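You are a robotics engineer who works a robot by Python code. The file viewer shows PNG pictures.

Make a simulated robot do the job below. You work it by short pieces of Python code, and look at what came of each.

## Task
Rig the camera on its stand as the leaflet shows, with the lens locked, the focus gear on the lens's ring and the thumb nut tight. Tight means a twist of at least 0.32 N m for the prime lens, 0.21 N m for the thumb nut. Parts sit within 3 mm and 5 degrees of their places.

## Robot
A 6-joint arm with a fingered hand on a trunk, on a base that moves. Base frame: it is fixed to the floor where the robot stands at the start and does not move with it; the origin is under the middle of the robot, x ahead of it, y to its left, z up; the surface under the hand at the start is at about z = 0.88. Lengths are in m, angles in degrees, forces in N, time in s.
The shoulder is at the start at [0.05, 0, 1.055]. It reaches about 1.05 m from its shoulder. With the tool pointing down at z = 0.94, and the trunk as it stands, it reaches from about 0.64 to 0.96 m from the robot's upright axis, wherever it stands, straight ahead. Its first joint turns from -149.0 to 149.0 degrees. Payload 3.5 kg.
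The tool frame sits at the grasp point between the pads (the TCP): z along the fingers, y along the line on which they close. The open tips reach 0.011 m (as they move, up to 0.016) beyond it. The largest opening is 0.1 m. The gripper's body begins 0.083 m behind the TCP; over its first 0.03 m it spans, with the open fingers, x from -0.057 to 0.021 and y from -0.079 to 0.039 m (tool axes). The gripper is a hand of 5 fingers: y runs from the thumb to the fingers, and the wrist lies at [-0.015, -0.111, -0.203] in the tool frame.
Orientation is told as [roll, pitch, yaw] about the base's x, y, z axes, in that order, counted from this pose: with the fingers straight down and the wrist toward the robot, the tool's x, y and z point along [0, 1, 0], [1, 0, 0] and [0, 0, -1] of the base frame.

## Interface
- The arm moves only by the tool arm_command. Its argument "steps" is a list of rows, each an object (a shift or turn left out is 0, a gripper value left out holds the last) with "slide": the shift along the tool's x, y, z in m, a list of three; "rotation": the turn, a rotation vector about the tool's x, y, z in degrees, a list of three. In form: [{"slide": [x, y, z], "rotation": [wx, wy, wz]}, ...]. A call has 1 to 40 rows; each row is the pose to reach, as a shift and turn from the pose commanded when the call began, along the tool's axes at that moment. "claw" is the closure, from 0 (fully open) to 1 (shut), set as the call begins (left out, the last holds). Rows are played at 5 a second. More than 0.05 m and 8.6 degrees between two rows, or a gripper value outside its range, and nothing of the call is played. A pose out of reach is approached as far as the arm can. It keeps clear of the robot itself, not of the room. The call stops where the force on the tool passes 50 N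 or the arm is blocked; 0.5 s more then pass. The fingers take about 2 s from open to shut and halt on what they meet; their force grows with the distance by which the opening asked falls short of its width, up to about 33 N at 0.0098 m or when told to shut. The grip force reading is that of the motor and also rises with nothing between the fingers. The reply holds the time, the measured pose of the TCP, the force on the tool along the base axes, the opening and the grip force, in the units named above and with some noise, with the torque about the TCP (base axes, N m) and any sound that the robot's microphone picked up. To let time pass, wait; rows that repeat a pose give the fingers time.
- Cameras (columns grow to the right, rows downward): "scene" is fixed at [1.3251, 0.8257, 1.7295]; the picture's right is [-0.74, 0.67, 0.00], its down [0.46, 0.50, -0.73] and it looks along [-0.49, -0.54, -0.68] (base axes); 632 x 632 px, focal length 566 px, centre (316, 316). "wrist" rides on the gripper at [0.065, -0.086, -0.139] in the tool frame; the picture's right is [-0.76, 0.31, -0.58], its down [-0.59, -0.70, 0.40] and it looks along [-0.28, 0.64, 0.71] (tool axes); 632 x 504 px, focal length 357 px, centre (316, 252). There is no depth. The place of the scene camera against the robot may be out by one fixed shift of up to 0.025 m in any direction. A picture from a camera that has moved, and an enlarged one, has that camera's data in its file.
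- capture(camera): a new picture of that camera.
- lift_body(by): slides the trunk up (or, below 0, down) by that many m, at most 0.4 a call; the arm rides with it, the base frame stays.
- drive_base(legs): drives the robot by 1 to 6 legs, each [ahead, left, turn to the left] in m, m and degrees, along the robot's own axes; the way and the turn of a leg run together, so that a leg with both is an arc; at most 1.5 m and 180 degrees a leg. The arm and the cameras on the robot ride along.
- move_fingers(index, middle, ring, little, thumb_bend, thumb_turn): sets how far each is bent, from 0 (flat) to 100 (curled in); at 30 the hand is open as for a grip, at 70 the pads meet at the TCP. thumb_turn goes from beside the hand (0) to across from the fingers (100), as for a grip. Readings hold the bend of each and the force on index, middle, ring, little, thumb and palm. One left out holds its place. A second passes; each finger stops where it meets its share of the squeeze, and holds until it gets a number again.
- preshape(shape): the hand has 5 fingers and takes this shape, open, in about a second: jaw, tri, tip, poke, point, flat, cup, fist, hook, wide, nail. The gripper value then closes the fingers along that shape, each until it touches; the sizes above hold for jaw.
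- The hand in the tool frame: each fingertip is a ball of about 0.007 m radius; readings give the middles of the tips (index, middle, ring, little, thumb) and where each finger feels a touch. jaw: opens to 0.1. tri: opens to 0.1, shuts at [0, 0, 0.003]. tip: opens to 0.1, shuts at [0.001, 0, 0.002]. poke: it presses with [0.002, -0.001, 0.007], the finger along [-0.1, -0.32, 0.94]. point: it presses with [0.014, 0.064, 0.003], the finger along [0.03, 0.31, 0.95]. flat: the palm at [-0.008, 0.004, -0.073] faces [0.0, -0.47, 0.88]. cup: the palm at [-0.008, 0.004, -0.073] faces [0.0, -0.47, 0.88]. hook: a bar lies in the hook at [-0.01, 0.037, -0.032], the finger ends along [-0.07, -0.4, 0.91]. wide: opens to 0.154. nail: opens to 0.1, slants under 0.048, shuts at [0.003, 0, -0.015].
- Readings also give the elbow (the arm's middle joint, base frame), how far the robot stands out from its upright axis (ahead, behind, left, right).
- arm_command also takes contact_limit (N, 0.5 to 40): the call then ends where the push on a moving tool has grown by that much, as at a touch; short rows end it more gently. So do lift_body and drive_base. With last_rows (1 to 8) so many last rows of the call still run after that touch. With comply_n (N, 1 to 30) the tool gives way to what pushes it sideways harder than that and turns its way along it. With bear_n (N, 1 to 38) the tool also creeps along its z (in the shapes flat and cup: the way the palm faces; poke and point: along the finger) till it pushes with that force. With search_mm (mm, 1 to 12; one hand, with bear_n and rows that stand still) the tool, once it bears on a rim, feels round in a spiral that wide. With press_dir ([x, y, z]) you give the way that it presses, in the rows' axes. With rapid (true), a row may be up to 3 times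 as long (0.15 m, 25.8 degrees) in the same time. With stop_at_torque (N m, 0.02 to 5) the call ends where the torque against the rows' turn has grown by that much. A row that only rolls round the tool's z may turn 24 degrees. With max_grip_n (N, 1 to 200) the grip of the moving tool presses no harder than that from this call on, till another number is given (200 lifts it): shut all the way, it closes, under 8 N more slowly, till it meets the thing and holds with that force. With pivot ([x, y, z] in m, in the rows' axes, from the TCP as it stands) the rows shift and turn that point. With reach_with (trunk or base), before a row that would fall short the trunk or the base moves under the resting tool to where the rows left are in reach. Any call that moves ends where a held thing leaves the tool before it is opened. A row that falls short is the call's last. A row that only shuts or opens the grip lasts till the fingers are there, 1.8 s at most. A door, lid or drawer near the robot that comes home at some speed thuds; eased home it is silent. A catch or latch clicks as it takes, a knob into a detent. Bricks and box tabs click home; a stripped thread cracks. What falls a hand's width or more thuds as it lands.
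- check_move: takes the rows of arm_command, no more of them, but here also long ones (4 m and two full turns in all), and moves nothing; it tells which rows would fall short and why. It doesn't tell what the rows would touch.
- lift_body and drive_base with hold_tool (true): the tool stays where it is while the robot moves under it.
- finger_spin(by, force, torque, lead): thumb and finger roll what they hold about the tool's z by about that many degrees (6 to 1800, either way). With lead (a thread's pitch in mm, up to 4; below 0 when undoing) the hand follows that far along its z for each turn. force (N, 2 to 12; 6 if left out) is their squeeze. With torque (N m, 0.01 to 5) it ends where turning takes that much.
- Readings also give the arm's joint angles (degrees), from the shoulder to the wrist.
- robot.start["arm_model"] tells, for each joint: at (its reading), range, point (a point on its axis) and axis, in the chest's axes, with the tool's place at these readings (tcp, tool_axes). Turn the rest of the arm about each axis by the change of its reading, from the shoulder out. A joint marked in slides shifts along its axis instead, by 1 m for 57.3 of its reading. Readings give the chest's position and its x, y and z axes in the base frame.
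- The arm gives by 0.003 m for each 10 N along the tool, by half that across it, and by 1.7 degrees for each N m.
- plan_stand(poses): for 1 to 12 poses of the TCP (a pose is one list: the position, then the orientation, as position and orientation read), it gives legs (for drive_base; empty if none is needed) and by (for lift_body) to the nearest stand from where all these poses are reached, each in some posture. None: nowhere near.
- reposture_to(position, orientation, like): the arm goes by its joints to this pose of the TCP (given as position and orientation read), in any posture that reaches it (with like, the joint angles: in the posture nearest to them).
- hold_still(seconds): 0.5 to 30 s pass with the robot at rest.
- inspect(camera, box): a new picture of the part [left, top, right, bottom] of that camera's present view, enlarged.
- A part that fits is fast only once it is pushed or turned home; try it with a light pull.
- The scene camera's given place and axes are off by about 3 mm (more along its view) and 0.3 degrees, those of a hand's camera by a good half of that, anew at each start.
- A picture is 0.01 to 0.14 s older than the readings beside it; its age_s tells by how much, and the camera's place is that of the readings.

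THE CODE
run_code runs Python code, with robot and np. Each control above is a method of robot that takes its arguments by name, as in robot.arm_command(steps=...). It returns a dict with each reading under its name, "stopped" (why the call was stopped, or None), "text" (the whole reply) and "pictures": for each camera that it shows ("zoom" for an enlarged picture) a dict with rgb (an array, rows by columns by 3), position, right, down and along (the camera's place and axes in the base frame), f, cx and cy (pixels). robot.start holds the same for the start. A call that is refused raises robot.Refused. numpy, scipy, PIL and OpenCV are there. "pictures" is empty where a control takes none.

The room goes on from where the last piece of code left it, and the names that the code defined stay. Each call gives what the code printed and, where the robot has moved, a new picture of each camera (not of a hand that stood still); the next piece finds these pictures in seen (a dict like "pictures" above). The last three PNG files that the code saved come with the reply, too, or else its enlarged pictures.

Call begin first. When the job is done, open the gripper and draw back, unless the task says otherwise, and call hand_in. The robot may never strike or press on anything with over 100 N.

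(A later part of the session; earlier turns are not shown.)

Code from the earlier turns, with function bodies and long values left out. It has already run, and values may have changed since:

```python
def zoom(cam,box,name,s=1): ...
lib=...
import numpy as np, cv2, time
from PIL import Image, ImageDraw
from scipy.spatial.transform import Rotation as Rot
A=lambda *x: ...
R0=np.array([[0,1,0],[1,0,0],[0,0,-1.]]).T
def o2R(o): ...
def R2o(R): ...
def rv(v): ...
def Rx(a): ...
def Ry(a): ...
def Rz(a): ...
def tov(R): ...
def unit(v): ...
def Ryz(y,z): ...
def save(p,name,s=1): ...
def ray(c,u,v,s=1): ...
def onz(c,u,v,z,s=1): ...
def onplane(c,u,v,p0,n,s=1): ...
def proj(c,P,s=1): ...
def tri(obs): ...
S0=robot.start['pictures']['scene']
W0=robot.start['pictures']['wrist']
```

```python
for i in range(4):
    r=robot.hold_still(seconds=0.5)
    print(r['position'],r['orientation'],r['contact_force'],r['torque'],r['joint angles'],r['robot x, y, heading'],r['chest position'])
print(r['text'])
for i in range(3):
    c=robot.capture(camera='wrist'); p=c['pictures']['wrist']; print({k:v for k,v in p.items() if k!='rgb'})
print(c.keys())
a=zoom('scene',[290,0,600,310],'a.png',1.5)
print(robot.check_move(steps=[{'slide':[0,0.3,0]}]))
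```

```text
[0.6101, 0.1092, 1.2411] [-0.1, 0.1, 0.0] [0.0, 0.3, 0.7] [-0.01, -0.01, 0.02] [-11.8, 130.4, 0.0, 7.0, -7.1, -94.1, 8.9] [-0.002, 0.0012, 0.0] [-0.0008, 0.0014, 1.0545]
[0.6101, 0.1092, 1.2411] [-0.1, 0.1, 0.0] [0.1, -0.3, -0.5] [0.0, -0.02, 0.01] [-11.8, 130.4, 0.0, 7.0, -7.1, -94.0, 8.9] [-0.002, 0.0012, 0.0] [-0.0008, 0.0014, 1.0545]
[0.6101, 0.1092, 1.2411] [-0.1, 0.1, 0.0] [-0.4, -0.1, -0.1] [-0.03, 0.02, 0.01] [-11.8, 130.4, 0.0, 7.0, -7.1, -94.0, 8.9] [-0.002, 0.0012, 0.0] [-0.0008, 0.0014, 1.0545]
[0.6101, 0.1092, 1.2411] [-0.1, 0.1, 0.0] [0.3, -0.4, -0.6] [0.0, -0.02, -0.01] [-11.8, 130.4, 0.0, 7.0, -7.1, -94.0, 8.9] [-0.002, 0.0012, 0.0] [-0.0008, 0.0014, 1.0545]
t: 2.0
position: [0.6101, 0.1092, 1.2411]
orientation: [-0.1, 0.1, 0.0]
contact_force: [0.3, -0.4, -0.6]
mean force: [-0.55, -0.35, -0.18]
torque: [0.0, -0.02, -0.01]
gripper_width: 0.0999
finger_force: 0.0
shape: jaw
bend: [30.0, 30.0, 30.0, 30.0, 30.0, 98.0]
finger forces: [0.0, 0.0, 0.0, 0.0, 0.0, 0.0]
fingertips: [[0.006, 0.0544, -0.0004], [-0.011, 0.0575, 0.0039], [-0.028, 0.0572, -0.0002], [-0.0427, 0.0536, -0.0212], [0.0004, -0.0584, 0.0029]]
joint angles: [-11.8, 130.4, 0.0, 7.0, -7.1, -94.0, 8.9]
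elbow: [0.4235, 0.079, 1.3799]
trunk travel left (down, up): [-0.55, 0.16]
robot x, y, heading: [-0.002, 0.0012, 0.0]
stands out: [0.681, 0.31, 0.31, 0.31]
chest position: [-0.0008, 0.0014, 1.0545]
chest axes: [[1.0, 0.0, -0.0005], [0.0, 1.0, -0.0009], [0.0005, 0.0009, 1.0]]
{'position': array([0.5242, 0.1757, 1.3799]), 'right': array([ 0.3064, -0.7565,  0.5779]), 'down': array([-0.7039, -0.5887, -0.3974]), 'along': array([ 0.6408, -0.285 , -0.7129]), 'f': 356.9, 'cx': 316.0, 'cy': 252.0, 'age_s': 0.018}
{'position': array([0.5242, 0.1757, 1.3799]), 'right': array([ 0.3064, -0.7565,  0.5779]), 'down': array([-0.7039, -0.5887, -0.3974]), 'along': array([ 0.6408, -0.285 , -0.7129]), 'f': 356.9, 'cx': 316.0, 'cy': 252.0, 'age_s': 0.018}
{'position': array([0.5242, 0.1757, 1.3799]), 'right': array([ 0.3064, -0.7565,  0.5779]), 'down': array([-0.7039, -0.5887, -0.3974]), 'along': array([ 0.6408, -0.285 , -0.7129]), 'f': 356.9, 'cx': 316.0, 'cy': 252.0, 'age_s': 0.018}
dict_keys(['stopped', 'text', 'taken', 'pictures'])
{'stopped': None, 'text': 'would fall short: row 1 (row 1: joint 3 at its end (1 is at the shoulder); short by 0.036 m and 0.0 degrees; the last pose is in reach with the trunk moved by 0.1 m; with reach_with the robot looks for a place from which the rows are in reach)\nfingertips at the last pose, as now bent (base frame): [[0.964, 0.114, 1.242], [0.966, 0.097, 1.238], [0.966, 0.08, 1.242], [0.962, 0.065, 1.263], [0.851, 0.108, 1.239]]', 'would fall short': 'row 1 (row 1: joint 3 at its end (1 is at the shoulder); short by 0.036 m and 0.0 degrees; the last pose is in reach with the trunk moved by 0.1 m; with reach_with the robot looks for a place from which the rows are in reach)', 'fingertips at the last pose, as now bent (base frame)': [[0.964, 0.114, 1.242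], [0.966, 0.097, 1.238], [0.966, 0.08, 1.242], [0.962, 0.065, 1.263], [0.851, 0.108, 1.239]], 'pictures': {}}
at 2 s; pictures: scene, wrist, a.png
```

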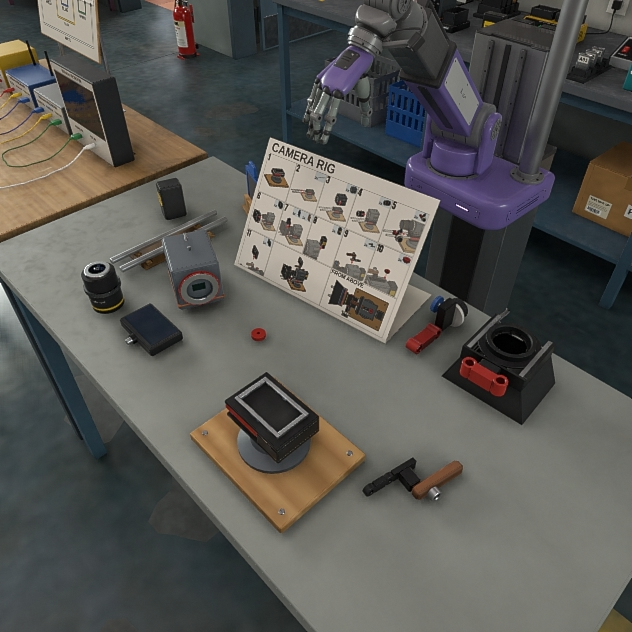

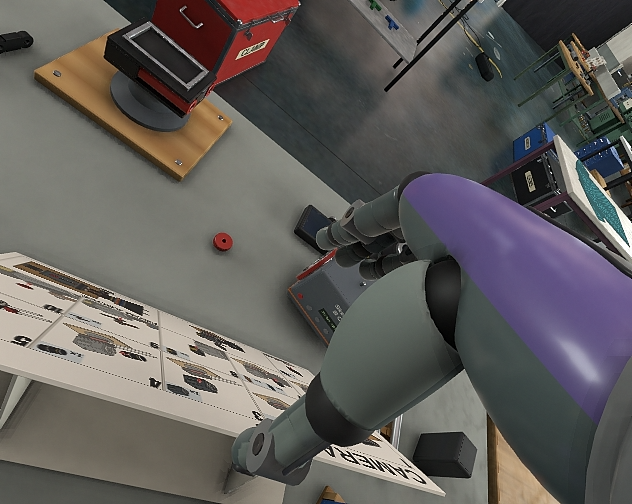

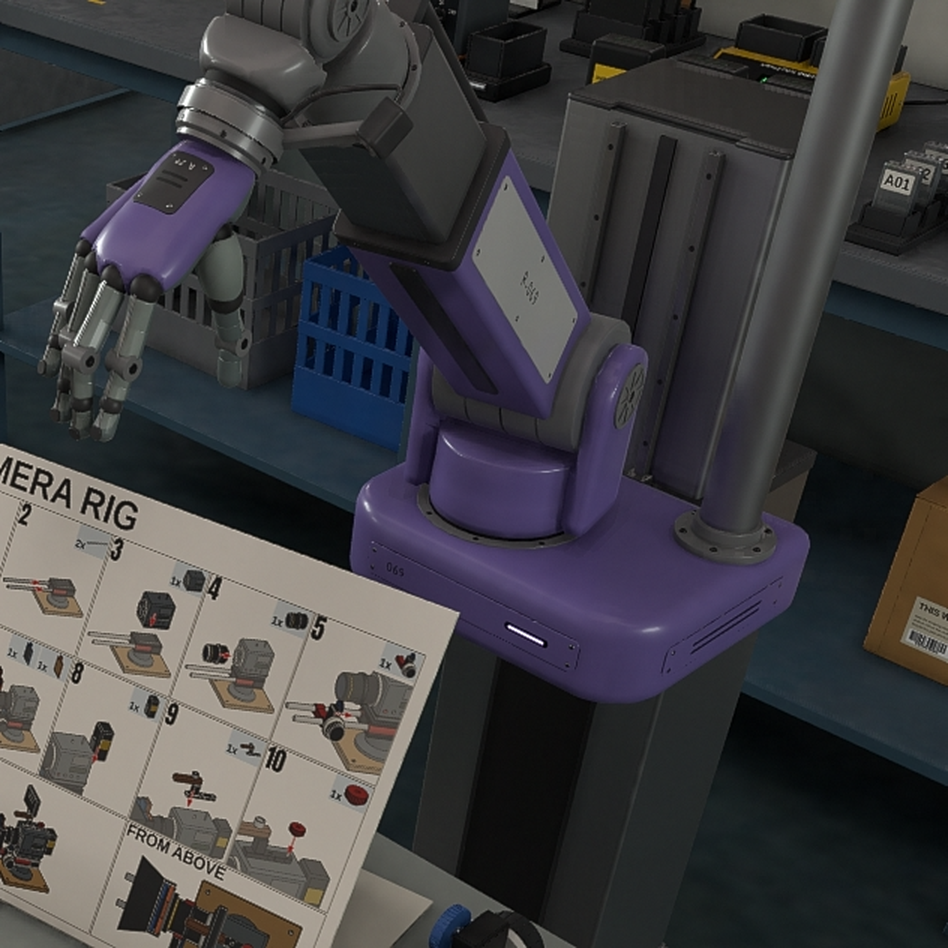

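```python
lib = r'''
WT=A(-0.015,-0.111,-0.203)   # wrist centre in tool frame
AX7=unit([0.0,0.602,0.798])
def _Rarm(q):
    return Rz(-q[0])@Ry(-(q[1]-90))@Rx(q[4])@Ry(-q[5])@Rx(q[6])
_q0=robot.start['arm_model']['at']
RF=_Rarm(_q0).T@np.array(robot.start['arm_model']['tool_axes']).T
_u,_s,_v=np.linalg.svd(RF); RF=_u@_v
def fk(q,base):
    # base=(x,y,heading,chest z)
    Rb=Rz(base[2]); sh=A(base[0],base[1],base[3])+Rb@A(0.05,0,0)
    d=Rb@Rz(-q[0])@Ry(-(q[1]-90))@A(1,0,0)
    w=sh+d*(0.4797+q[3]/57.3); R=Rb@_Rarm(q)@RF
    return w-R@WT,R,sh,w
LIM=np.array(robot.start['arm_model']['range'])
def ik(p,R,base):
    Rb=Rz(base[2]); sh=A(base[0],base[1],base[3])+Rb@A(0.05,0,0)
    w=A(p)+R@WT; d=Rb.T@(w-sh); L=np.linalg.norm(d)
    q1=-np.degrees(np.arctan2(d[1],d[0])); el=np.degrees(np.arcsin(d[2]/L))
    M=(Rb@Rz(-q1)@Ry(-el)).T@R@RF.T
    a,b,c=Rot.from_matrix(M).as_euler('XYX',degrees=True)
    wr=lambda x:(x+180)%360-180
    return [A(q1,el+90,0,(L-0.4797)*57.3,a,-b,c),A(q1,el+90,0,(L-0.4797)*57.3,wr(a+180),b,wr(c+180))]
def margin(q):
    m=np.minimum(q-LIM[:,0],LIM[:,1]-q); m[2]=999; m[3]*=4
    return m.min()
ST={'r':robot.start}
def upd(r):
    if 'position' in r: ST['r']=r
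    return r
def cur():
    r=ST['r']; return A(r['position']),o2R(r['orientation'])
def curbase():
    r=ST['r']; return A(*r['robot x, y, heading'],r['chest position'][2])
def brief(r,tag=''):
    s=f"{tag} t={r['t']} p={r['position']} o={r['orientation']} F={r.get('mean force',r['contact_force'])} T={r['torque']} w={r['gripper_width']} g={r['finger_force']}"
    known={'t','position','orientation','contact_force','mean force','torque','gripper_width','finger_force','shape','bend','finger forces','fingertips','joint angles','elbow','trunk travel left (down, up)','robot x, y, heading','stands out','chest position','chest axes'}
    ex=[l for l in r['text'].split('\n') if l.split(':')[0] not in known]
    if r.get('stopped'): s+=' STOPPED: '+str(r['stopped'])
    print(s,' | '.join(ex))
def status():
    r=ST['r']; print('q',r['joint angles'],'base',curbase(),'ff',r['finger forces'],'bend',r['bend'],r['shape'])
def still(t=0.5): return upd(robot.hold_still(seconds=t))
def rows_for(poses,p0,R0_):
    return [{'slide':[float(x) for x in R0_.T@(p-p0)],'rotation':[float(x) for x in tov(R0_.T@R)]} for p,R in poses]
def interp(p0,R0_,p1,R1,ds=0.03,da=6,pivot=None,ease=True):
    w=tov(R0_.T@R1); 
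    pv=A(0,0,0) if pivot is None else A(pivot)
    a0=p0+R0_@pv; a1=p1+R1@pv
    dist=max(np.linalg.norm(p1-p0),np.linalg.norm(a1-a0)+np.radians(np.linalg.norm(w))*np.linalg.norm(pv))
    n=max(1,int(np.ceil(dist/ds)),int(np.ceil(np.linalg.norm(w)/da)))
    ts=list(np.arange(1,n+1)/n)
    if ease and n>=3: ts=[0.35/n]+[(0.35+0.65)/n]+ts[1:-1]+[1-0.35/n,1.0]
    out=[]
    for t in ts:
        R=R0_@rv(w*t); out.append((a0+(a1-a0)*t-R@pv,R))
    return out
def pathcheck(poses,base=None,q=None):
    base=curbase() if base is None else base
    q=A(ST['r']['joint angles']) if q is None else q; worst=999; Q=[]
    for p,R in poses:
        s=ik(p,R,base); q=min(s,key=lambda x:np.abs(x-q)[4:].sum()); Q.append(q); worst=min(worst,margin(q))
    Q=np.array(Q); jump=np.abs(np.diff(Q,axis=0)).max() if len(Q)>1 else 0
    return worst,jump,Q
class Halt(Exception): pass
def goto(p=None,R=None,ds=0.03,da=6,pivot=None,quiet=False,force=False,fix=True,**kw):
    p0,Rc=cur(); p=p0 if p is None else A(p); R=Rc if R is None else R
    poses=interp(p0,Rc,p,R,ds,da,pivot)
    worst,jump,Q=pathcheck(poses)
    if (worst<0 or jump>60) and not force:
        raise Halt(f'path out of range: margin {worst:.1f} jump {jump:.0f} min {Q.min(0)} max {Q.max(0)}')
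    while poses:
        chunk=poses[:28]; poses=poses[28:]
        r=upd(robot.arm_command(steps=rows_for(chunk,p0,Rc),**kw))
        if r['stopped']:
            brief(r,'goto'); 
            if 'contact_limit' in kw: return r
            raise Halt(r['stopped'])
        p0,Rc=chunk[-1]
    if fix and 'bear_n' not in kw and 'comply_n' not in kw:
        p0,Rc=cur()
        if np.linalg.norm(p0-p)>0.0005 or np.linalg.norm(tov(Rc.T@R))>0.25:
            if np.linalg.norm(p0-p)<0.01 and np.linalg.norm(tov(Rc.T@R))<3:
                r=upd(robot.arm_command(steps=rows_for([(p,R)],p0,Rc),**kw))
    if not quiet: brief(r,'goto')
    return r
def rel(d=(0,0,0),w=(0,0,0),ds=0.01,da=4,about=None,quiet=False,hold=0,**kw):
    # shift d and turn w (rotvec, deg) in BASE axes, relative to the commanded pose; about = base point
    p0,Rc=cur(); d=A(d); w=A(w); c=p0 if about is None else A(about)
    dist=np.linalg.norm(d)+np.radians(np.linalg.norm(w))*np.linalg.norm(c-p0)
    n=max(1,int(np.ceil(dist/ds-1e-9)),int(np.ceil(np.linalg.norm(w)/da-1e-9)))
    poses=[(c+rv(w*t)@(p0-c)+d*t,rv(w*t)@Rc) for t in np.arange(1,n+1)/n]
    poses+= [poses[-1]]*hold
    if 'press' in kw: kw['press_dir']=[float(x) for x in Rc.T@unit(kw.pop('press'))]
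    assert len(poses)<=40,len(poses)
    r=upd(robot.arm_command(steps=rows_for(poses,p0,Rc),**kw))
    if not quiet: brief(r,'rel')
    return r
def grip(c,n=1,**kw):
    r=upd(robot.arm_command(steps=[{'slide':[0,0,0]}]*n,claw=float(c),**kw)); brief(r,'grip'); print('  ff',r['finger forces']); return r
def shape(s): r=upd(robot.preshape(shape=s)); return r
def lift(by,**kw): r=upd(robot.lift_body(by=float(by),**kw)); brief(r,'lift'); return r
def drive(legs,**kw): r=upd(robot.drive_base(legs=[[float(x) for x in l] for l in legs],**kw)); brief(r,'drive'); print('  base',curbase()); return r
def drive_to(x,y,h=None,**kw):
    b=curbase(); d=Rz(b[2]).T@A(x-b[0],y-b[1],0); legs=[]
    if np.linalg.norm(d)>0.003: legs.append([d[0],d[1],0])
    if h is not None and abs(h-b[2])>0.5: legs.append([0,0,(h-b[2]+180)%360-180])
    if legs: return drive(legs,**kw)
def cap(cam):
    c=robot.capture(camera=cam)['pictures'][cam]; c['cam']=cam; c['tcp']=cur(); return c
def zoom(cam,box,name=None,s=1):
    z=robot.inspect(camera=cam,box=[int(round(b)) for b in box])['pictures']['zoom']; z['cam']=cam; z['tcp']=cur()
    if name: save(z,name,s)
    return z
'''
open('lib1.py','w').write(lib); exec(lib)
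r=still(); p,R=cur(); print(fk(A(r['joint angles']),curbase())[0],p); print(ik(p,R,curbase()), r['joint angles'])
print(RF)
RC_T=R.T@np.array([seen['wrist'][k] for k in ('right','down','along')]).T; PC_T=R.T@(seen['wrist']['position']-p); print(RC_T,PC_T)
print(tri([(S0,270,138),(W0,446,495)]))
print(onplane(S0,270,138,[0.62,0,1.1],[1,0,0]))
```

```text
[0.6076 0.11   1.2415] [0.6101 0.1092 1.2411]
[array([-11.6833, 130.2173,   0.    ,   7.1067,  -7.1105, -93.9062,   8.8157]), array([ -11.6833,  130.2173,    0.    ,    7.1067,  172.8895,   93.9062, -171.1843])] [-11.8, 130.4, 0.0, 7.0, -7.1, -94.0, 8.9]
[[-0.0006  0.6015  0.7989]
 [ 1.     -0.0001  0.0008]
 [ 0.0006  0.7989 -0.6015]]
[[-0.7575 -0.588  -0.2838]
 [ 0.3054 -0.7032  0.642 ]
 [-0.5771  0.3997  0.7123]] [ 0.0663 -0.0861 -0.1388]
(array([ 0.6051, -0.1096,  1.1606]), [8.06, 8.06])
[ 0.62   -0.0965  1.1776]
at 3 s; pictures: scene, wrist
```

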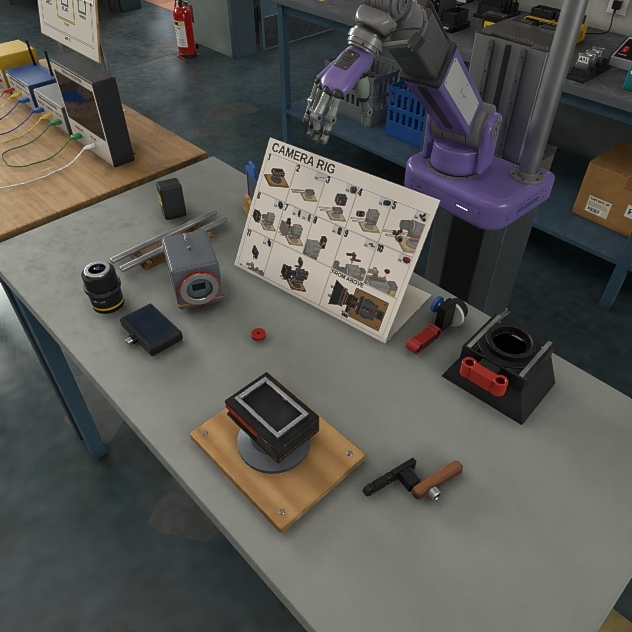

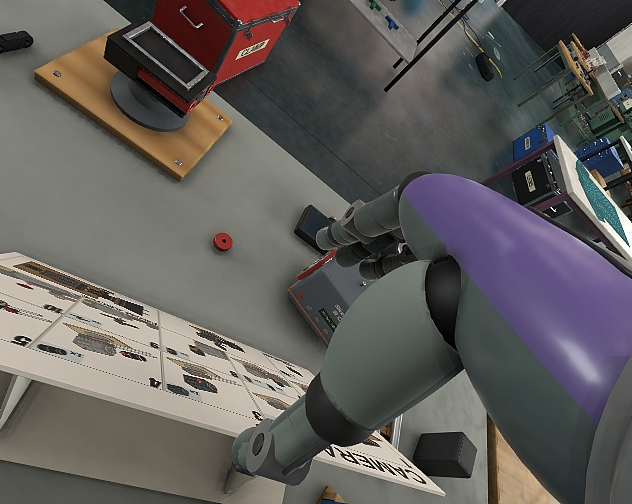

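```python
print('chest',onz(W0,215,88,0),onz(W0,270,62,0), 'rack',onz(W0,386,90,0),onz(W0,478,0,0))
print('table edge',onz(W0,215,92,.88),onz(W0,345,200,.88))
lift(0.15); status()
V=[]
def camR(look,down_hint):
    z=unit(look); y=A(down_hint); y=unit(y-z*(y@z)); return np.array([np.cross(y,z),y,z]).T@RC_T.T
p,R=cur()
for yaw,pitch in [(45,-25),(100,0)]:
    Rt=Rz(yaw)@Ry(pitch)@R0
    w=A(0.58,0.1,1.6); pt=w-Rt@WT
    print(pt,pathcheck(interp(*cur(),pt,Rt))[:2])
    goto(pt,Rt); V.append(cap('wrist')); save(V[-1],f'v{len(V)}.png')
```

```text
chest [2.2715 0.5736 0.    ] [2.8661 0.4783 0.    ] rack [ 3.8869 -0.3712  0.    ] [10.9199 -1.5557  0.    ]
table edge [1.1473 0.3138 0.88  ] [ 1.1559 -0.0387  0.88  ]
lift t=5.0 p=[0.6087, 0.1097, 1.3912] o=[-0.1, 0.1, 0.0] F=[0.0, 0.3, 0.5] T=[-0.01, 0.04, 0.0] w=0.0999 g=0.1 
q [-11.8, 130.5, 0.0, 7.0, -7.1, -94.1, 8.9] base [-0.002   0.0012  0.      1.2026] ff [0.0, 0.0, 0.1, 0.0, 0.0, 0.0] bend [30.0, 30.0, 30.0, 30.0, 30.0, 98.0] jaw
[0.7012 0.2424 1.4629] (np.float64(7.553794859851791), np.float64(5.015387892549747))
goto t=8.8 p=[0.6976, 0.2411, 1.465] o=[0.3, -25.1, 44.9] F=[-0.2, -0.2, 0.2] T=[0.01, 0.0, -0.03] w=0.0999 g=0.1 joints allow a turn about the tool's z of: [130.0, -40.0]
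[0.546  0.2067 1.397 ] (np.float64(-2.90905154333808), np.float64(4.296905733783987))
Traceback (most recent call last):
  File "code8", line 12, in <module>
    goto(pt,Rt); V.append(cap('wrist')); save(V[-1],f'v{len(V)}.png')
    ~~~~^^^^^^^
Halt: path out of range: margin -2.9 jump 4 min [ -10.5208  126.3017    0.       10.8693   32.9803 -117.9091  -65.8544] max [ -8.0507 126.823    0.      11.1448  43.7454 -73.7837 -30.0292]
at 9 s; pictures: scene, wrist, v1.png
```

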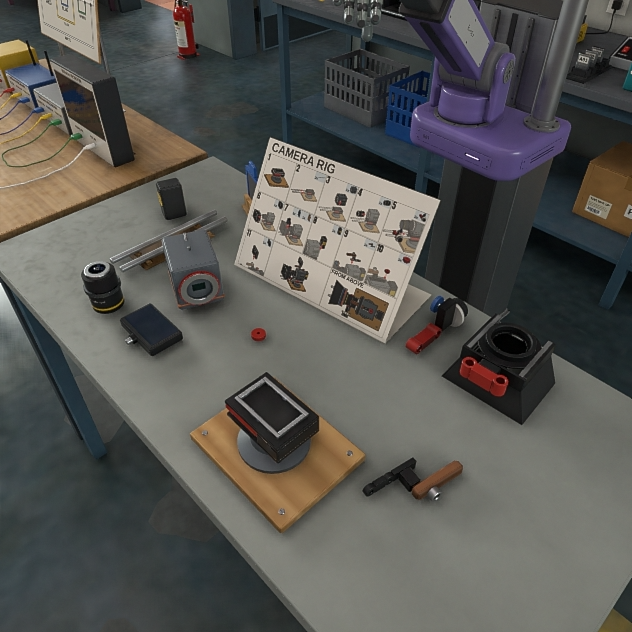

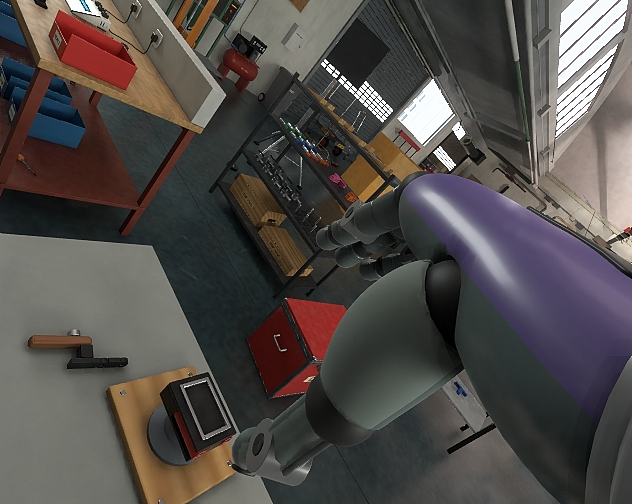

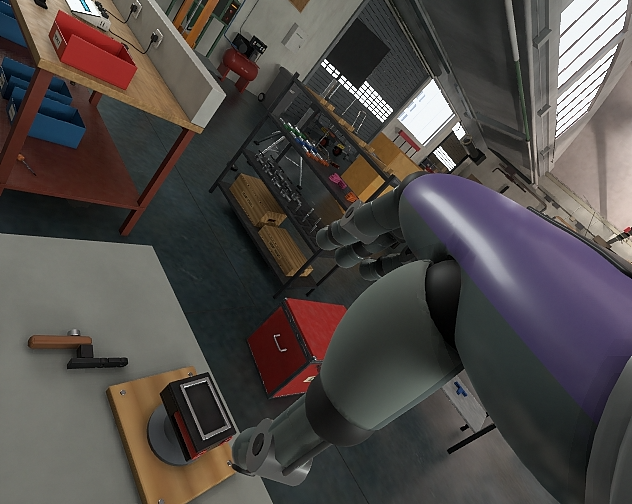

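```python
brief(still(1.0)); status()
c=V[0]
for n,(u,v,z) in dict(tc=(152,246,.88),te=(0,234,.88),tf=(270,500,.88),leg=(124,234,0),bc=(202,130,.9),bc2=(42,62,.9),leg2=(0,192,0),ch=(268,398,0),ch2=(248,342,0),rack=(277,297,0),rack2=(210,193,0)).items(): print(n,onz(c,u,v,z))
Rt=Rz(45)@Ry(-25)@R0; pt=A(0.7012,0.2424,1.4629)
for i in range(2):
    p,R=cur(); r=upd(robot.arm_command(steps=rows_for([(pt,Rt)],p,R))); brief(r); brief(still())
```

```text
t=9.8 p=[0.6977, 0.2412, 1.4651] o=[0.3, -25.1, 44.9] F=[-0.12, 0.03, -0.08] T=[-0.02, 0.0, 0.01] w=0.0999 g=0.0 
q [-10.3, 126.7, 0.0, 10.8, 32.0, -72.4, -28.4] base [-0.002   0.0012  0.      1.2025] ff [0.0, 0.0, 0.0, 0.1, 0.0, 0.1] bend [30.0, 30.0, 30.0, 30.0, 30.0, 98.0] jaw
tc [1.1299 0.8776 0.88  ]
te [0.7923 0.8664 0.88  ]
tf [1.1507 0.1713 0.88  ]
leg [1.7176 1.8524 0.    ]
bc [1.6843 1.7404 0.9   ]
bc2 [0.9912 1.7169 0.9   ]
leg2 [1.1331 2.0521 0.    ]
ch [2.2143 0.5927 0.    ]
ch2 [2.2776 0.9737 0.    ]
rack [2.8226 1.3285 0.    ]
rack2 [2.7311 2.5649 0.    ]
 t=10.3 p=[0.7018, 0.2414, 1.463] o=[-0.2, -25.0, 45.2] F=[0.1, -0.1, -0.1] T=[-0.01, 0.03, 0.03] w=0.0999 g=0.2 joints allow a turn about the tool's z of: [130.0, -40.0]
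 t=10.8 p=[0.7017, 0.2413, 1.463] o=[-0.2, -25.0, 45.2] F=[-0.03, 0.36, -0.3] T=[0.0, -0.02, -0.03] w=0.0999 g=0.1 
 t=11.3 p=[0.7029, 0.2425, 1.4614] o=[0.3, -24.9, 44.9] F=[-0.1, 1.0, 0.0] T=[0.02, 0.0, -0.03] w=0.0999 g=0.1 joints allow a turn about the tool's z of: [130.0, -40.0]
 t=11.8 p=[0.7028, 0.2425, 1.4615] o=[0.3, -24.9, 44.9] F=[-0.09, 0.16, 0.27] T=[-0.02, 0.0, 0.02] w=0.0999 g=0.1
at 12 s; pictures: scene, wrist
```

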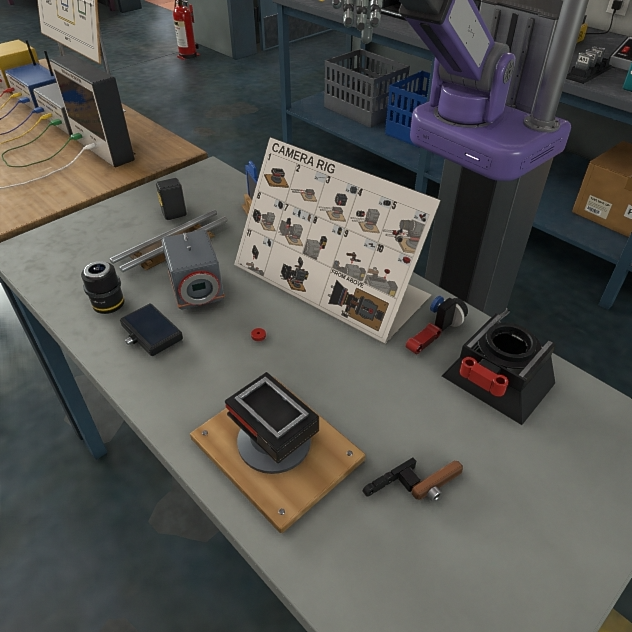

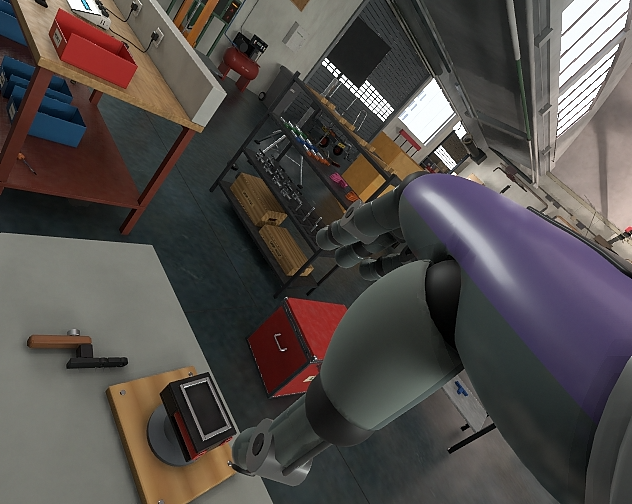

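```python
def test(d,w=(0,0,0)):
    p0,R=cur(); r=rel(d,w,quiet=True); p1,R1=cur()
    print('cmd',A(d)*1000,w,'got',((p1-p0)*1000).round(1),tov(R1@R.T).round(2),r['t'],r['joint angles'], r['chest position'][2])
for d in [(0,0,0),(0,0,0),(.001,0,0),(.001,0,0),(.001,0,0),(-.001,0,0),(-.001,0,0),(-.001,0,0),(0,.001,0),(0,.001,0),(0,.001,0),(0,-.001,0),(0,-.001,0),(0,-.001,0),(0,0,.001),(0,0,.001),(0,0,.001),(0,0,-.001),(0,0,-.001),(0,0,-.001),(0,0,-.01),(0,0,.01),(0,.01,0),(0,-.01,0)]: test(d)
for w in [(0,0,.3),(0,0,.3),(0,0,-.3),(0,0,-.3),(.3,0,0),(.3,0,0),(-.3,0,0),(-.3,0,0)]: test((0,0,0),w)
```

```text
cmd [0. 0. 0.] (0, 0, 0) got [ 0.   0.  -0.1] [0. 0. 0.] 12.1 [-10.5, 126.4, 0.0, 10.9, 31.8, -72.2, -28.4] 1.2025
cmd [0. 0. 0.] (0, 0, 0) got [0.  0.  0.1] [0. 0. 0.] 12.4 [-10.5, 126.4, 0.0, 10.9, 31.8, -72.2, -28.4] 1.2025
cmd [1. 0. 0.] (0, 0, 0) got [-0.6  1.1  1.3] [0. 0. 0.] 13.0 [-10.5, 126.4, 0.0, 10.9, 31.8, -72.2, -28.5] 1.2025
cmd [1. 0. 0.] (0, 0, 0) got [ 2.1 -0.9 -0.4] [0. 0. 0.] 13.5 [-10.5, 126.3, 0.0, 11.0, 31.9, -72.1, -28.5] 1.2025
cmd [1. 0. 0.] (0, 0, 0) got [0.5 0.7 0.3] [0. 0. 0.] 13.9 [-10.6, 126.3, 0.0, 11.0, 31.8, -72.1, -28.5] 1.2025
cmd [-1.  0.  0.] (0, 0, 0) got [ 0.   0.  -0.1] [0. 0. 0.] 14.2 [-10.6, 126.3, 0.0, 11.0, 31.8, -72.1, -28.5] 1.2025
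cmd [-1.  0.  0.] (0, 0, 0) got [-2.1  1.3 -0.2] [0. 0. 0.] 14.7 [-10.6, 126.4, 0.0, 10.9, 31.8, -72.1, -28.4] 1.2025
cmd [-1.  0.  0.] (0, 0, 0) got [-0.6 -2.1 -0.3] [0. 0. 0.] 15.2 [-10.5, 126.4, 0.0, 10.9, 31.8, -72.2, -28.4] 1.2025
cmd [0. 1. 0.] (0, 0, 0) got [-2.1  1.1 -0.4] [0. 0. 0.] 15.7 [-10.7, 126.4, 0.0, 10.8, 31.7, -72.1, -28.3] 1.2025
cmd [0. 1. 0.] (0, 0, 0) got [1.4 0.7 0.4] [0. 0. 0.] 16.1 [-10.8, 126.4, 0.0, 10.9, 31.6, -72.1, -28.3] 1.2025
cmd [0. 1. 0.] (0, 0, 0) got [0.  0.6 0.5] [0. 0. 0.] 16.5 [-10.8, 126.4, 0.0, 10.9, 31.6, -72.0, -28.2] 1.2025
cmd [ 0. -1.  0.] (0, 0, 0) got [ 0.   0.  -0.1] [0. 0. 0.] 16.8 [-10.8, 126.4, 0.0, 10.9, 31.6, -72.0, -28.2] 1.2025
cmd [ 0. -1.  0.] (0, 0, 0) got [ 0.2 -0.8  1.9] [0. 0. 0.] 17.3 [-10.7, 126.5, 0.0, 10.9, 31.7, -72.2, -28.3] 1.2025
cmd [ 0. -1.  0.] (0, 0, 0) got [-0.2 -0.5 -1. ] [0. 0. 0.] 17.6 [-10.6, 126.4, 0.0, 10.9, 31.8, -72.2, -28.4] 1.2025
cmd [0. 0. 1.] (0, 0, 0) got [-0.1  0.  -0.2] [0. 0. 0.] 17.9 [-10.6, 126.4, 0.0, 10.9, 31.8, -72.2, -28.4] 1.2025
cmd [0. 0. 1.] (0, 0, 0) got [0.9 0.  1.7] [0. 0. 0.] 18.5 [-10.6, 126.6, 0.0, 10.9, 31.7, -72.3, -28.3] 1.2025
cmd [0. 0. 1.] (0, 0, 0) got [-1.3 -0.7  0.4] [0. 0. 0.] 19.0 [-10.6, 126.6, 0.0, 11.0, 31.7, -72.3, -28.3] 1.2025
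cmd [ 0.  0. -1.] (0, 0, 0) got [ 2.4  0.4 -0.3] [0. 0. 0.] 19.5 [-10.6, 126.5, 0.0, 11.0, 31.8, -72.3, -28.4] 1.2025
cmd [ 0.  0. -1.] (0, 0, 0) got [-1.6 -0.9 -1. ] [0. 0. 0.] 20.2 [-10.6, 126.5, 0.0, 10.9, 31.8, -72.2, -28.4] 1.2025
cmd [ 0.  0. -1.] (0, 0, 0) got [ 0.1 -0.1 -0.8] [0. 0. 0.] 20.7 [-10.6, 126.4, 0.0, 10.9, 31.8, -72.2, -28.4] 1.2025
cmd [  0.   0. -10.] (0, 0, 0) got [ 0.   1.3 -9.7] [ 0.07 -0.07  0.  ] 21.3 [-10.6, 125.8, 0.0, 10.5, 31.9, -71.6, -28.8] 1.2025
cmd [ 0.  0. 10.] (0, 0, 0) got [0.6 0.1 8.3] [-0.14  0.14 -0.  ] 21.9 [-10.6, 126.4, 0.0, 10.9, 31.8, -72.2, -28.4] 1.2025
cmd [ 0. 10.  0.] (0, 0, 0) got [-0.1  9.9  0.7] [ 0.08 -0.21  0.06] 22.4 [-11.6, 126.3, 0.0, 11.0, 30.9, -71.6, -27.7] 1.2025
cmd [  0. -10.   0.] (0, 0, 0) got [  0.5 -10.2   0.4] [-0.01  0.13 -0.06] 23.1 [-10.6, 126.3, 0.0, 10.9, 31.8, -72.1, -28.4] 1.2025
cmd [0. 0. 0.] (0, 0, 0.3) got [-1.7 -0.3  0.1] [0. 0. 0.] 23.5 [-10.6, 126.4, 0.0, 10.9, 31.8, -72.1, -28.4] 1.2025
cmd [0. 0. 0.] (0, 0, 0.3) got [-0.3  0.5  1.2] [-0.13  0.01  0.46] 24.0 [-10.5, 126.4, 0.0, 11.0, 32.2, -72.5, -28.8] 1.2025
cmd [0. 0. 0.] (0, 0, -0.3) got [-0.4  0.  -0.1] [ 0.06  0.2  -0.32] 24.5 [-10.6, 126.5, 0.0, 10.9, 31.7, -72.3, -28.3] 1.2025
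cmd [0. 0. 0.] (0, 0, -0.3) got [ 0.  -0.1  0. ] [-0.06 -0.2  -0.18] 24.8 [-10.6, 126.5, 0.0, 10.9, 31.6, -72.3, -28.3] 1.2025
cmd [0. 0. 0.] (0.3, 0, 0) got [-0.1  0.1  0.1] [ 0.28 -0.28  0.  ] 25.4 [-10.6, 126.4, 0.0, 10.8, 31.9, -72.0, -28.5] 1.2025
cmd [0. 0. 0.] (0.3, 0, 0) got [ 0.  -0.1  0. ] [0. 0. 0.] 25.6 [-10.6, 126.4, 0.0, 10.8, 31.9, -71.9, -28.5] 1.2025
cmd [0. 0. 0.] (-0.3, 0, 0) got [ 1.8  0.3 -0.3] [0. 0. 0.] 25.9 [-10.6, 126.4, 0.0, 10.8, 31.9, -71.9, -28.5] 1.2025
cmd [0. 0. 0.] (-0.3, 0, 0) got [0. 0. 0.] [0. 0. 0.] 26.2 [-10.6, 126.4, 0.0, 10.8, 31.9, -71.9, -28.5] 1.2025
at 26 s; pictures: scene, wrist
```

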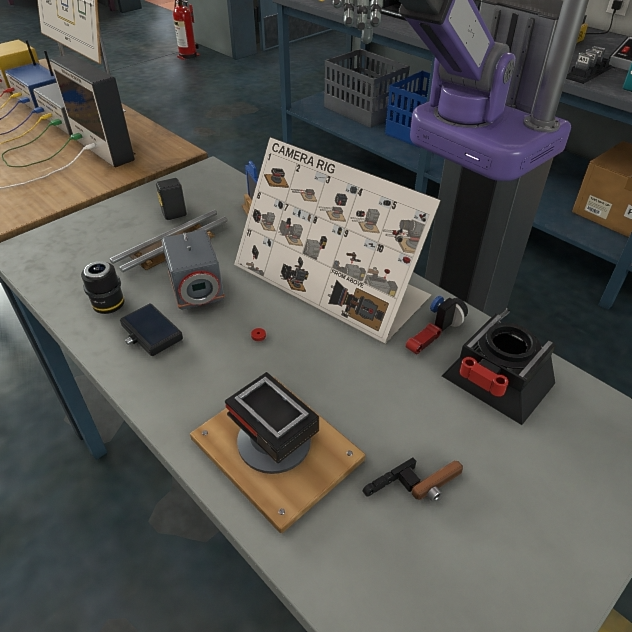

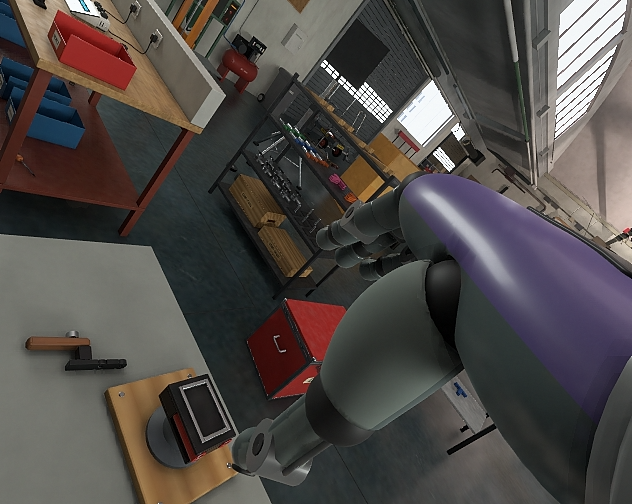

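```python
goto(A(0.80,0.25,1.27),R0)
s=cap('scene'); p,R=cur(); uv=proj(s,p+A(0,0,0.06)); print(uv)
box=[uv[0]-50,uv[1]-50,uv[0]+55,uv[1]+55]
z0=zoom('scene',box,'a.png')
g=lambda z: cv2.cvtColor(z['rgb'].astype(np.uint8),cv2.COLOR_RGB2GRAY).astype(np.float32)
def purple(z):
    im=z['rgb'].astype(float); m=np.clip((im[...,2]-im[...,1]-15)/20,0,1); return m.astype(np.float32)
def cen(z):
    m=purple(z); yy,xx=np.mgrid[:m.shape[0],:m.shape[1]]; return A((m*xx).sum(),(m*yy).sum())/m.sum()
uv=proj(s,p+A(0,0,0.11)); box=[uv[0]-50,uv[1]-50,uv[0]+55,uv[1]+55]; z0=zoom('scene',box,'a.png')
p0=p.copy(); cmd=A(0,0,0); c0=cen(z0); P=p+A(0,0,0.11); sc=np.linalg.norm(P-s['position'])/z0['f']*1000
for d in [(0,0,0),(.001,0,0),(.001,0,0),(.001,0,0),(-.001,0,0),(-.001,0,0),(-.001,0,0),(0,.001,0),(0,.001,0),(0,-.001,0),(0,-.001,0),(0,0,.001),(0,0,.001),(0,0,-.001),(0,0,-.001),(0,.005,0),(0,-.005,0)]:
    rel(d,quiet=True); still(); cmd+=A(d); z=zoom('scene',box)
    print('cmd',((proj(z0,P+cmd)-proj(z0,P))*sc).round(1),'read',((proj(z0,P+cur()[0]-p0)-proj(z0,P))*sc).round(1),'seen',((cen(z)-c0)*sc).round(1))
```

```text
goto t=29.3 p=[0.7999, 0.2495, 1.2709] o=[-0.2, 0.0, -0.1] F=[-1.0, 0.2, -1.6] T=[-0.03, 0.0, 0.0] w=0.0999 g=0.0 joints allow a turn about the tool's z of: [60.0, -70.0]
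[316.2922 154.8985]
cmd [0. 0.] read [-0.1 -0.1] seen [-0.1  0.1]
cmd [-0.8  0.3] read [-0.2  1.6] seen [-0.1 -0.1]
cmd [-1.6  0.6] read [-0.   1.2] seen [-1.3  0.6]
cmd [-2.3  0.9] read [-2.   3.2] seen [-1.4  1.5]
cmd [-1.6  0.6] read [-0.   0.9] seen [-0.3  1. ]
cmd [-0.8  0.3] read [0.5 2.2] seen [-0.6 -0.5]
cmd [0. 0.] read [0.6 0.5] seen [0.5 0. ]
cmd [0.7 0.3] read [2.4 1.5] seen [1.3 0.9]
cmd [1.4 0.7] read [2.4 1.5] seen [1.3 0.9]
cmd [0.7 0.3] read [2.4 1.5] seen [1.4 0.9]
cmd [0. 0.] read [1.  0.5] seen [ 0.4 -0.5]
cmd [ 0. -1.] read [0.6 0.6] seen [ 0.3 -1.3]
cmd [ 0. -2.] read [ 0.6 -1.1] seen [ 0.3 -2.1]
cmd [ 0. -1.] read [ 1.  -0.6] seen [ 0.6 -1.6]
cmd [0. 0.] read [1.7 2. ] seen [0.7 0.1]
cmd [3.6 1.7] read [4.  3.5] seen [4.6 1.5]
cmd [0. 0.] read [2.9 0.3] seen [ 1.3 -0.5]
at 47 s; pictures: scene, wrist, a.png
```

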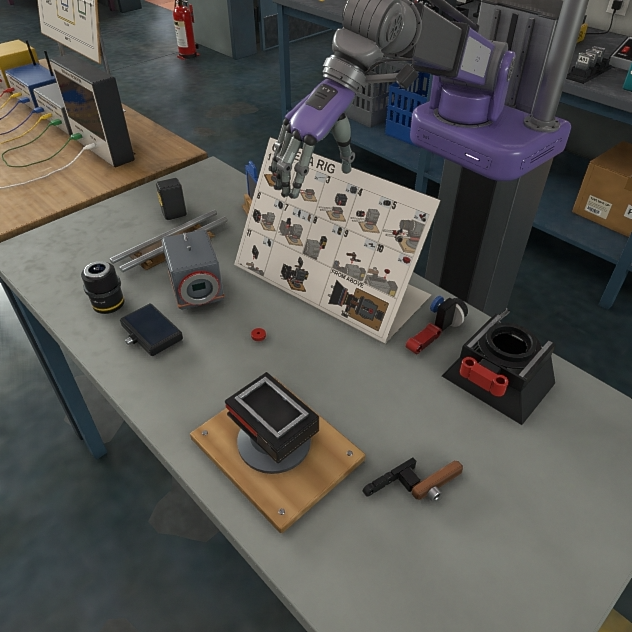

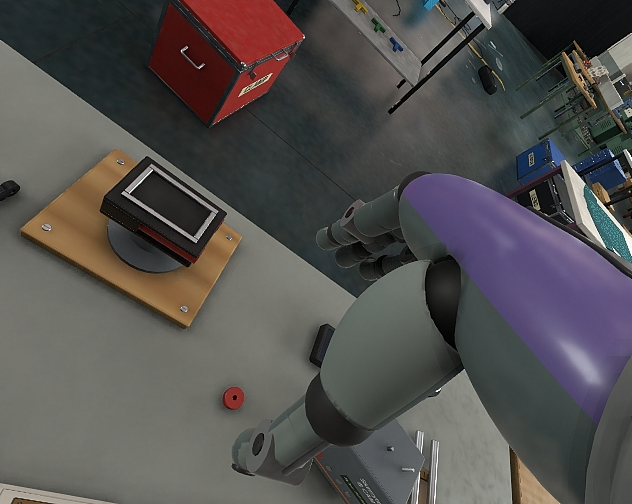

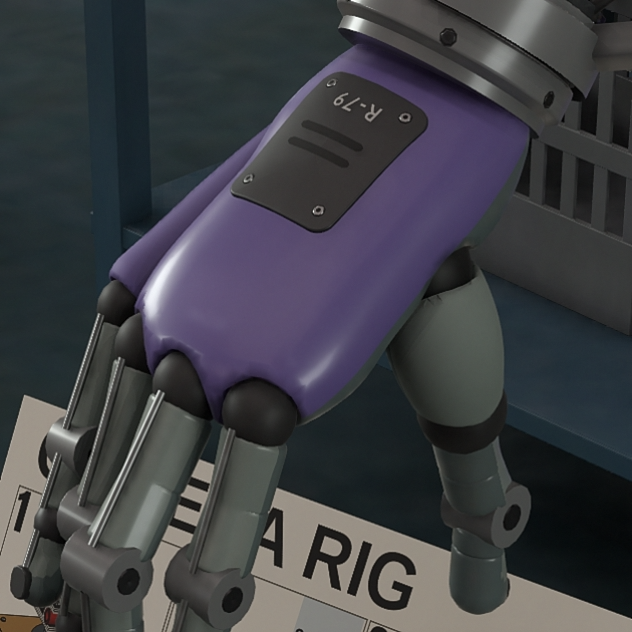

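```python
lib = r'''
CMD={'p':None,'R':None}
def sync(k=1.0):
    p,R=cur()
    if CMD['p'] is None or k>=1: CMD['p'],CMD['R']=p,R
    else:
        CMD['p']=CMD['p']+k*(p-CMD['p']); CMD['R']=rv(k*tov(R@CMD['R'].T))@CMD['R']
def cmd(): return CMD['p'].copy(),CMD['R'].copy()
def _after(r,pose,kw,k):
    if r['stopped'] or any(x in kw for x in ('bear_n','comply_n','reach_with')) or 'short' in r['text']: sync(); return
    CMD['p'],CMD['R']=pose
    e=np.linalg.norm(cur()[0]-CMD['p']); a=np.linalg.norm(tov(cur()[1]@CMD['R'].T))
    if k>0: sync(1.0 if (e>0.005 or a>1.5) else k)
def goto(p=None,R=None,ds=0.03,da=6,pivot=None,quiet=False,force=False,fix=True,k=0.35,**kw):
    p0,Rc=cmd(); p=p0 if p is None else A(p); R=Rc if R is None else R
    poses=interp(p0,Rc,p,R,ds,da,pivot)
    worst,jump,Q=pathcheck(poses)
    if (worst<0 or jump>60) and not force:
        raise Halt(f'path out of range: margin {worst:.1f} jump {jump:.0f} min {Q.min(0)} max {Q.max(0)}')
    while poses:
        chunk=poses[:28]; poses=poses[28:]
        r=upd(robot.arm_command(steps=rows_for(chunk,p0,Rc),**kw))
        if r['stopped']:
            sync(); brief(r,'goto')
            if 'contact_limit' in kw: return r
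            raise Halt(r['stopped'])
        p0,Rc=chunk[-1]
    _after(r,(p,R),kw,k)
    if fix:
        p0,Rc=cmd(); e=np.linalg.norm(p0-p); a=np.linalg.norm(tov(Rc.T@R))
        if (e>0.0008 or a>0.25) and e<0.012 and a<3:
            r=upd(robot.arm_command(steps=rows_for([(p,R)],p0,Rc),**kw)); _after(r,(p,R),kw,k*0.7)
    if not quiet: brief(r,'goto')
    return r
def rel(d=(0,0,0),w=(0,0,0),ds=0.01,da=4,about=None,quiet=False,hold=0,k=0,**kw):
    p0,Rc=cmd(); d=A(d); w=A(w); c=p0 if about is None else A(about)
    dist=np.linalg.norm(d)+np.radians(np.linalg.norm(w))*np.linalg.norm(c-p0)
    n=max(1,int(np.ceil(dist/ds-1e-9)),int(np.ceil(np.linalg.norm(w)/da-1e-9)))
    poses=[(c+rv(w*t)@(p0-c)+d*t,rv(w*t)@Rc) for t in np.arange(1,n+1)/n]
    poses+= [poses[-1]]*hold
    if 'press' in kw: kw['press_dir']=[float(x) for x in Rc.T@unit(kw.pop('press'))]
    assert len(poses)<=40,len(poses)
    r=upd(robot.arm_command(steps=rows_for(poses,p0,Rc),**kw))
    _after(r,poses[-1],kw,k)
    if not quiet: brief(r,'rel')
    return r
def lift(by,**kw): r=upd(robot.lift_body(by=float(by),**kw)); sync(); brief(r,'lift'); return r
def drive(legs,**kw): r=upd(robot.drive_base(legs=[[float(x) for x in l] for l in legs],**kw)); sync(); brief(r,'drive'); print('  base',curbase()); return r
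_brief=brief
def brief(r,tag=''):
    s=f"{tag} t={r['t']} p={r['position']} o={r['orientation']} F={r.get('mean force',r['contact_force'])} T={r['torque']} w={r['gripper_width']} g={r['finger_force']}"
    known={'t','position','orientation','contact_force','mean force','torque','gripper_width','finger_force','shape','bend','finger forces','fingertips','joint angles','elbow','trunk travel left (down, up)','robot x, y, heading','stands out','chest position','chest axes',"joints allow a turn about the tool's z of"}
    ex=[l for l in r['text'].split('\n') if l.split(':')[0] not in known]
    if r.get('stopped') and not any(str(r['stopped']) in l for l in ex): s+=' STOPPED: '+str(r['stopped'])
    print(s,' | '.join(ex))
def floorgrid(c,name,z=0,xs=np.arange(-1,3.01,.25),ys=np.arange(-1,3.01,.25),s=1.5):
    im=Image.fromarray(c['rgb'].astype(np.uint8)); im=im.resize((int(im.width*s),int(im.height*s)),Image.LANCZOS); d=ImageDraw.Draw(im)
    for x in xs:
        for y in ys:
            P=A(x,y,z)
            if (P-c['position'])@c['along']>0.1:
                u,v=proj(c,P,s); d.ellipse([u-2,v-2,u+2,v+2],fill=(255,255,0)); d.text((u+3,v),f'{x:g},{y:g}',fill=(255,255,0))
    im.save(name)
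'''
open('lib2.py','w').write(lib); exec(lib); sync()
print(onz(S0,620,625,0), onz(S0,620,625,.4), onz(S0,290,140,0), onz(S0,615,305,0))
goto(A(0.55,0.45,1.30),Rz(60)@R0)
goto(A(0.15,0.70,1.30),Rz(100)@R0); c1=cap('wrist'); floorgrid(c1,'a.png')
goto(A(0.15,0.70,1.30),Rz(80)@Ry(20)@R0); c2=cap('wrist'); floorgrid(c2,'b.png')
```

```text
[0.3028 0.9796 0.    ] [0.5392 0.944  0.4   ] [-0.9653 -1.9504  0.    ] [-0.987   0.3206  0.    ]
goto t=51.1 p=[0.5502, 0.4485, 1.3] o=[0.3, 0.2, 59.9] F=[0.6, -0.4, 0.7] T=[0.01, -0.02, 0.05] w=0.0999 g=0.2 
goto t=55.9 p=[0.1498, 0.6987, 1.3005] o=[-0.3, -0.3, 100.4] F=[0.0, -0.1, -0.4] T=[0.02, -0.01, -0.02] w=0.0999 g=0.0 
goto t=57.6 p=[0.1502, 0.6988, 1.3012] o=[0.0, 20.1, 80.3] F=[0.2, 0.3, 1.0] T=[-0.03, 0.02, 0.0] w=0.0999 g=0.2
at 58 s; pictures: scene, wrist, a.png, b.png
```

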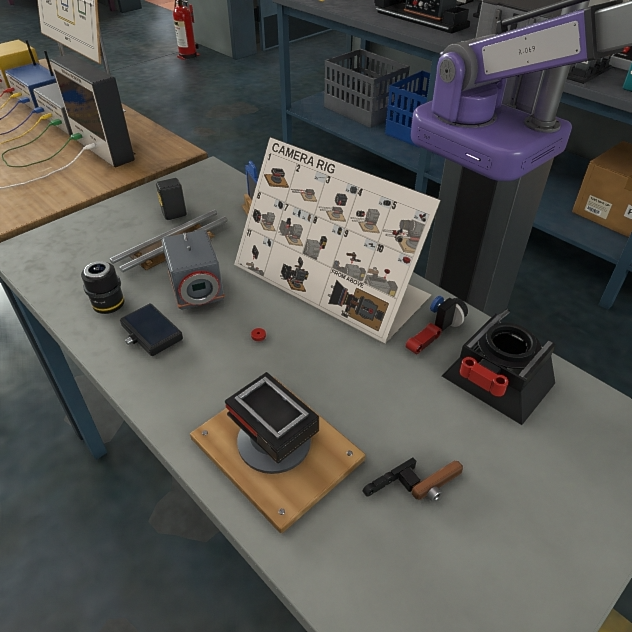

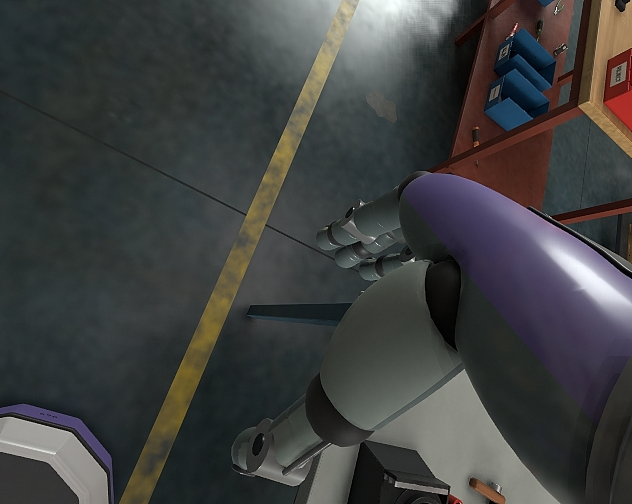

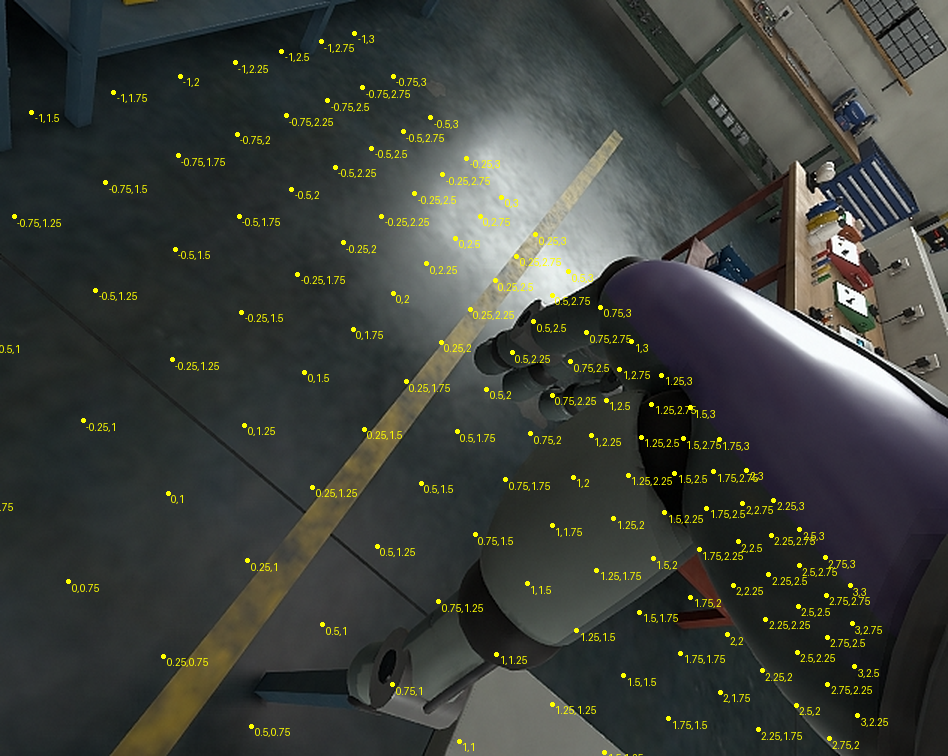

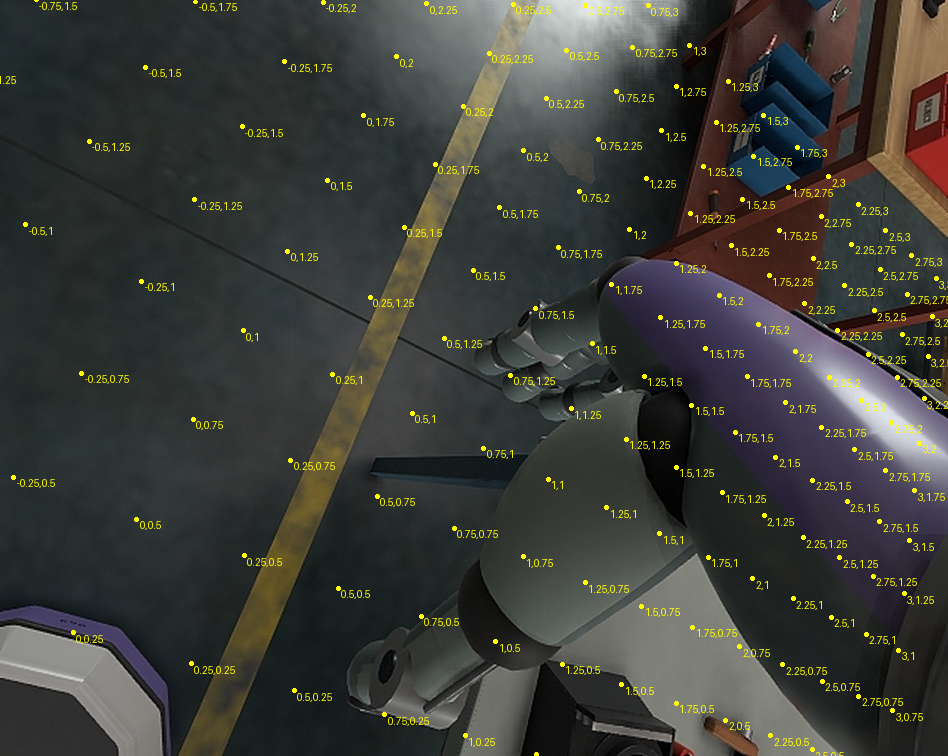

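```python
goto(A(0.50,0.45,1.28),Rz(45)@R0)
goto(A(0.66,0.05,1.28),Rz(10)@R0)
drive([[0,1.30,0]])
c1=cap('wrist'); floorgrid(c1,'a.png',s=1.3)
```

```text
goto t=62.0 p=[0.5008, 0.4484, 1.2796] o=[0.1, 0.1, 45.0] F=[0.6, 0.0, -0.4] T=[0.02, 0.01, 0.0] w=0.0999 g=0.0 
goto t=66.6 p=[0.6589, 0.0495, 1.2797] o=[-0.2, -0.4, 10.1] F=[-0.8, -0.5, -0.1] T=[0.02, 0.03, -0.02] w=0.0999 g=0.0 
drive t=73.0 p=[0.6584, 1.3416, 1.2799] o=[-0.2, -0.3, 10.2] F=[0.4, -1.2, 0.3] T=[0.0, -0.01, 0.02] w=0.0999 g=0.1 
  base [-0.0011  1.2935  0.      1.2018]
at 73 s; pictures: scene, wrist, a.png
```

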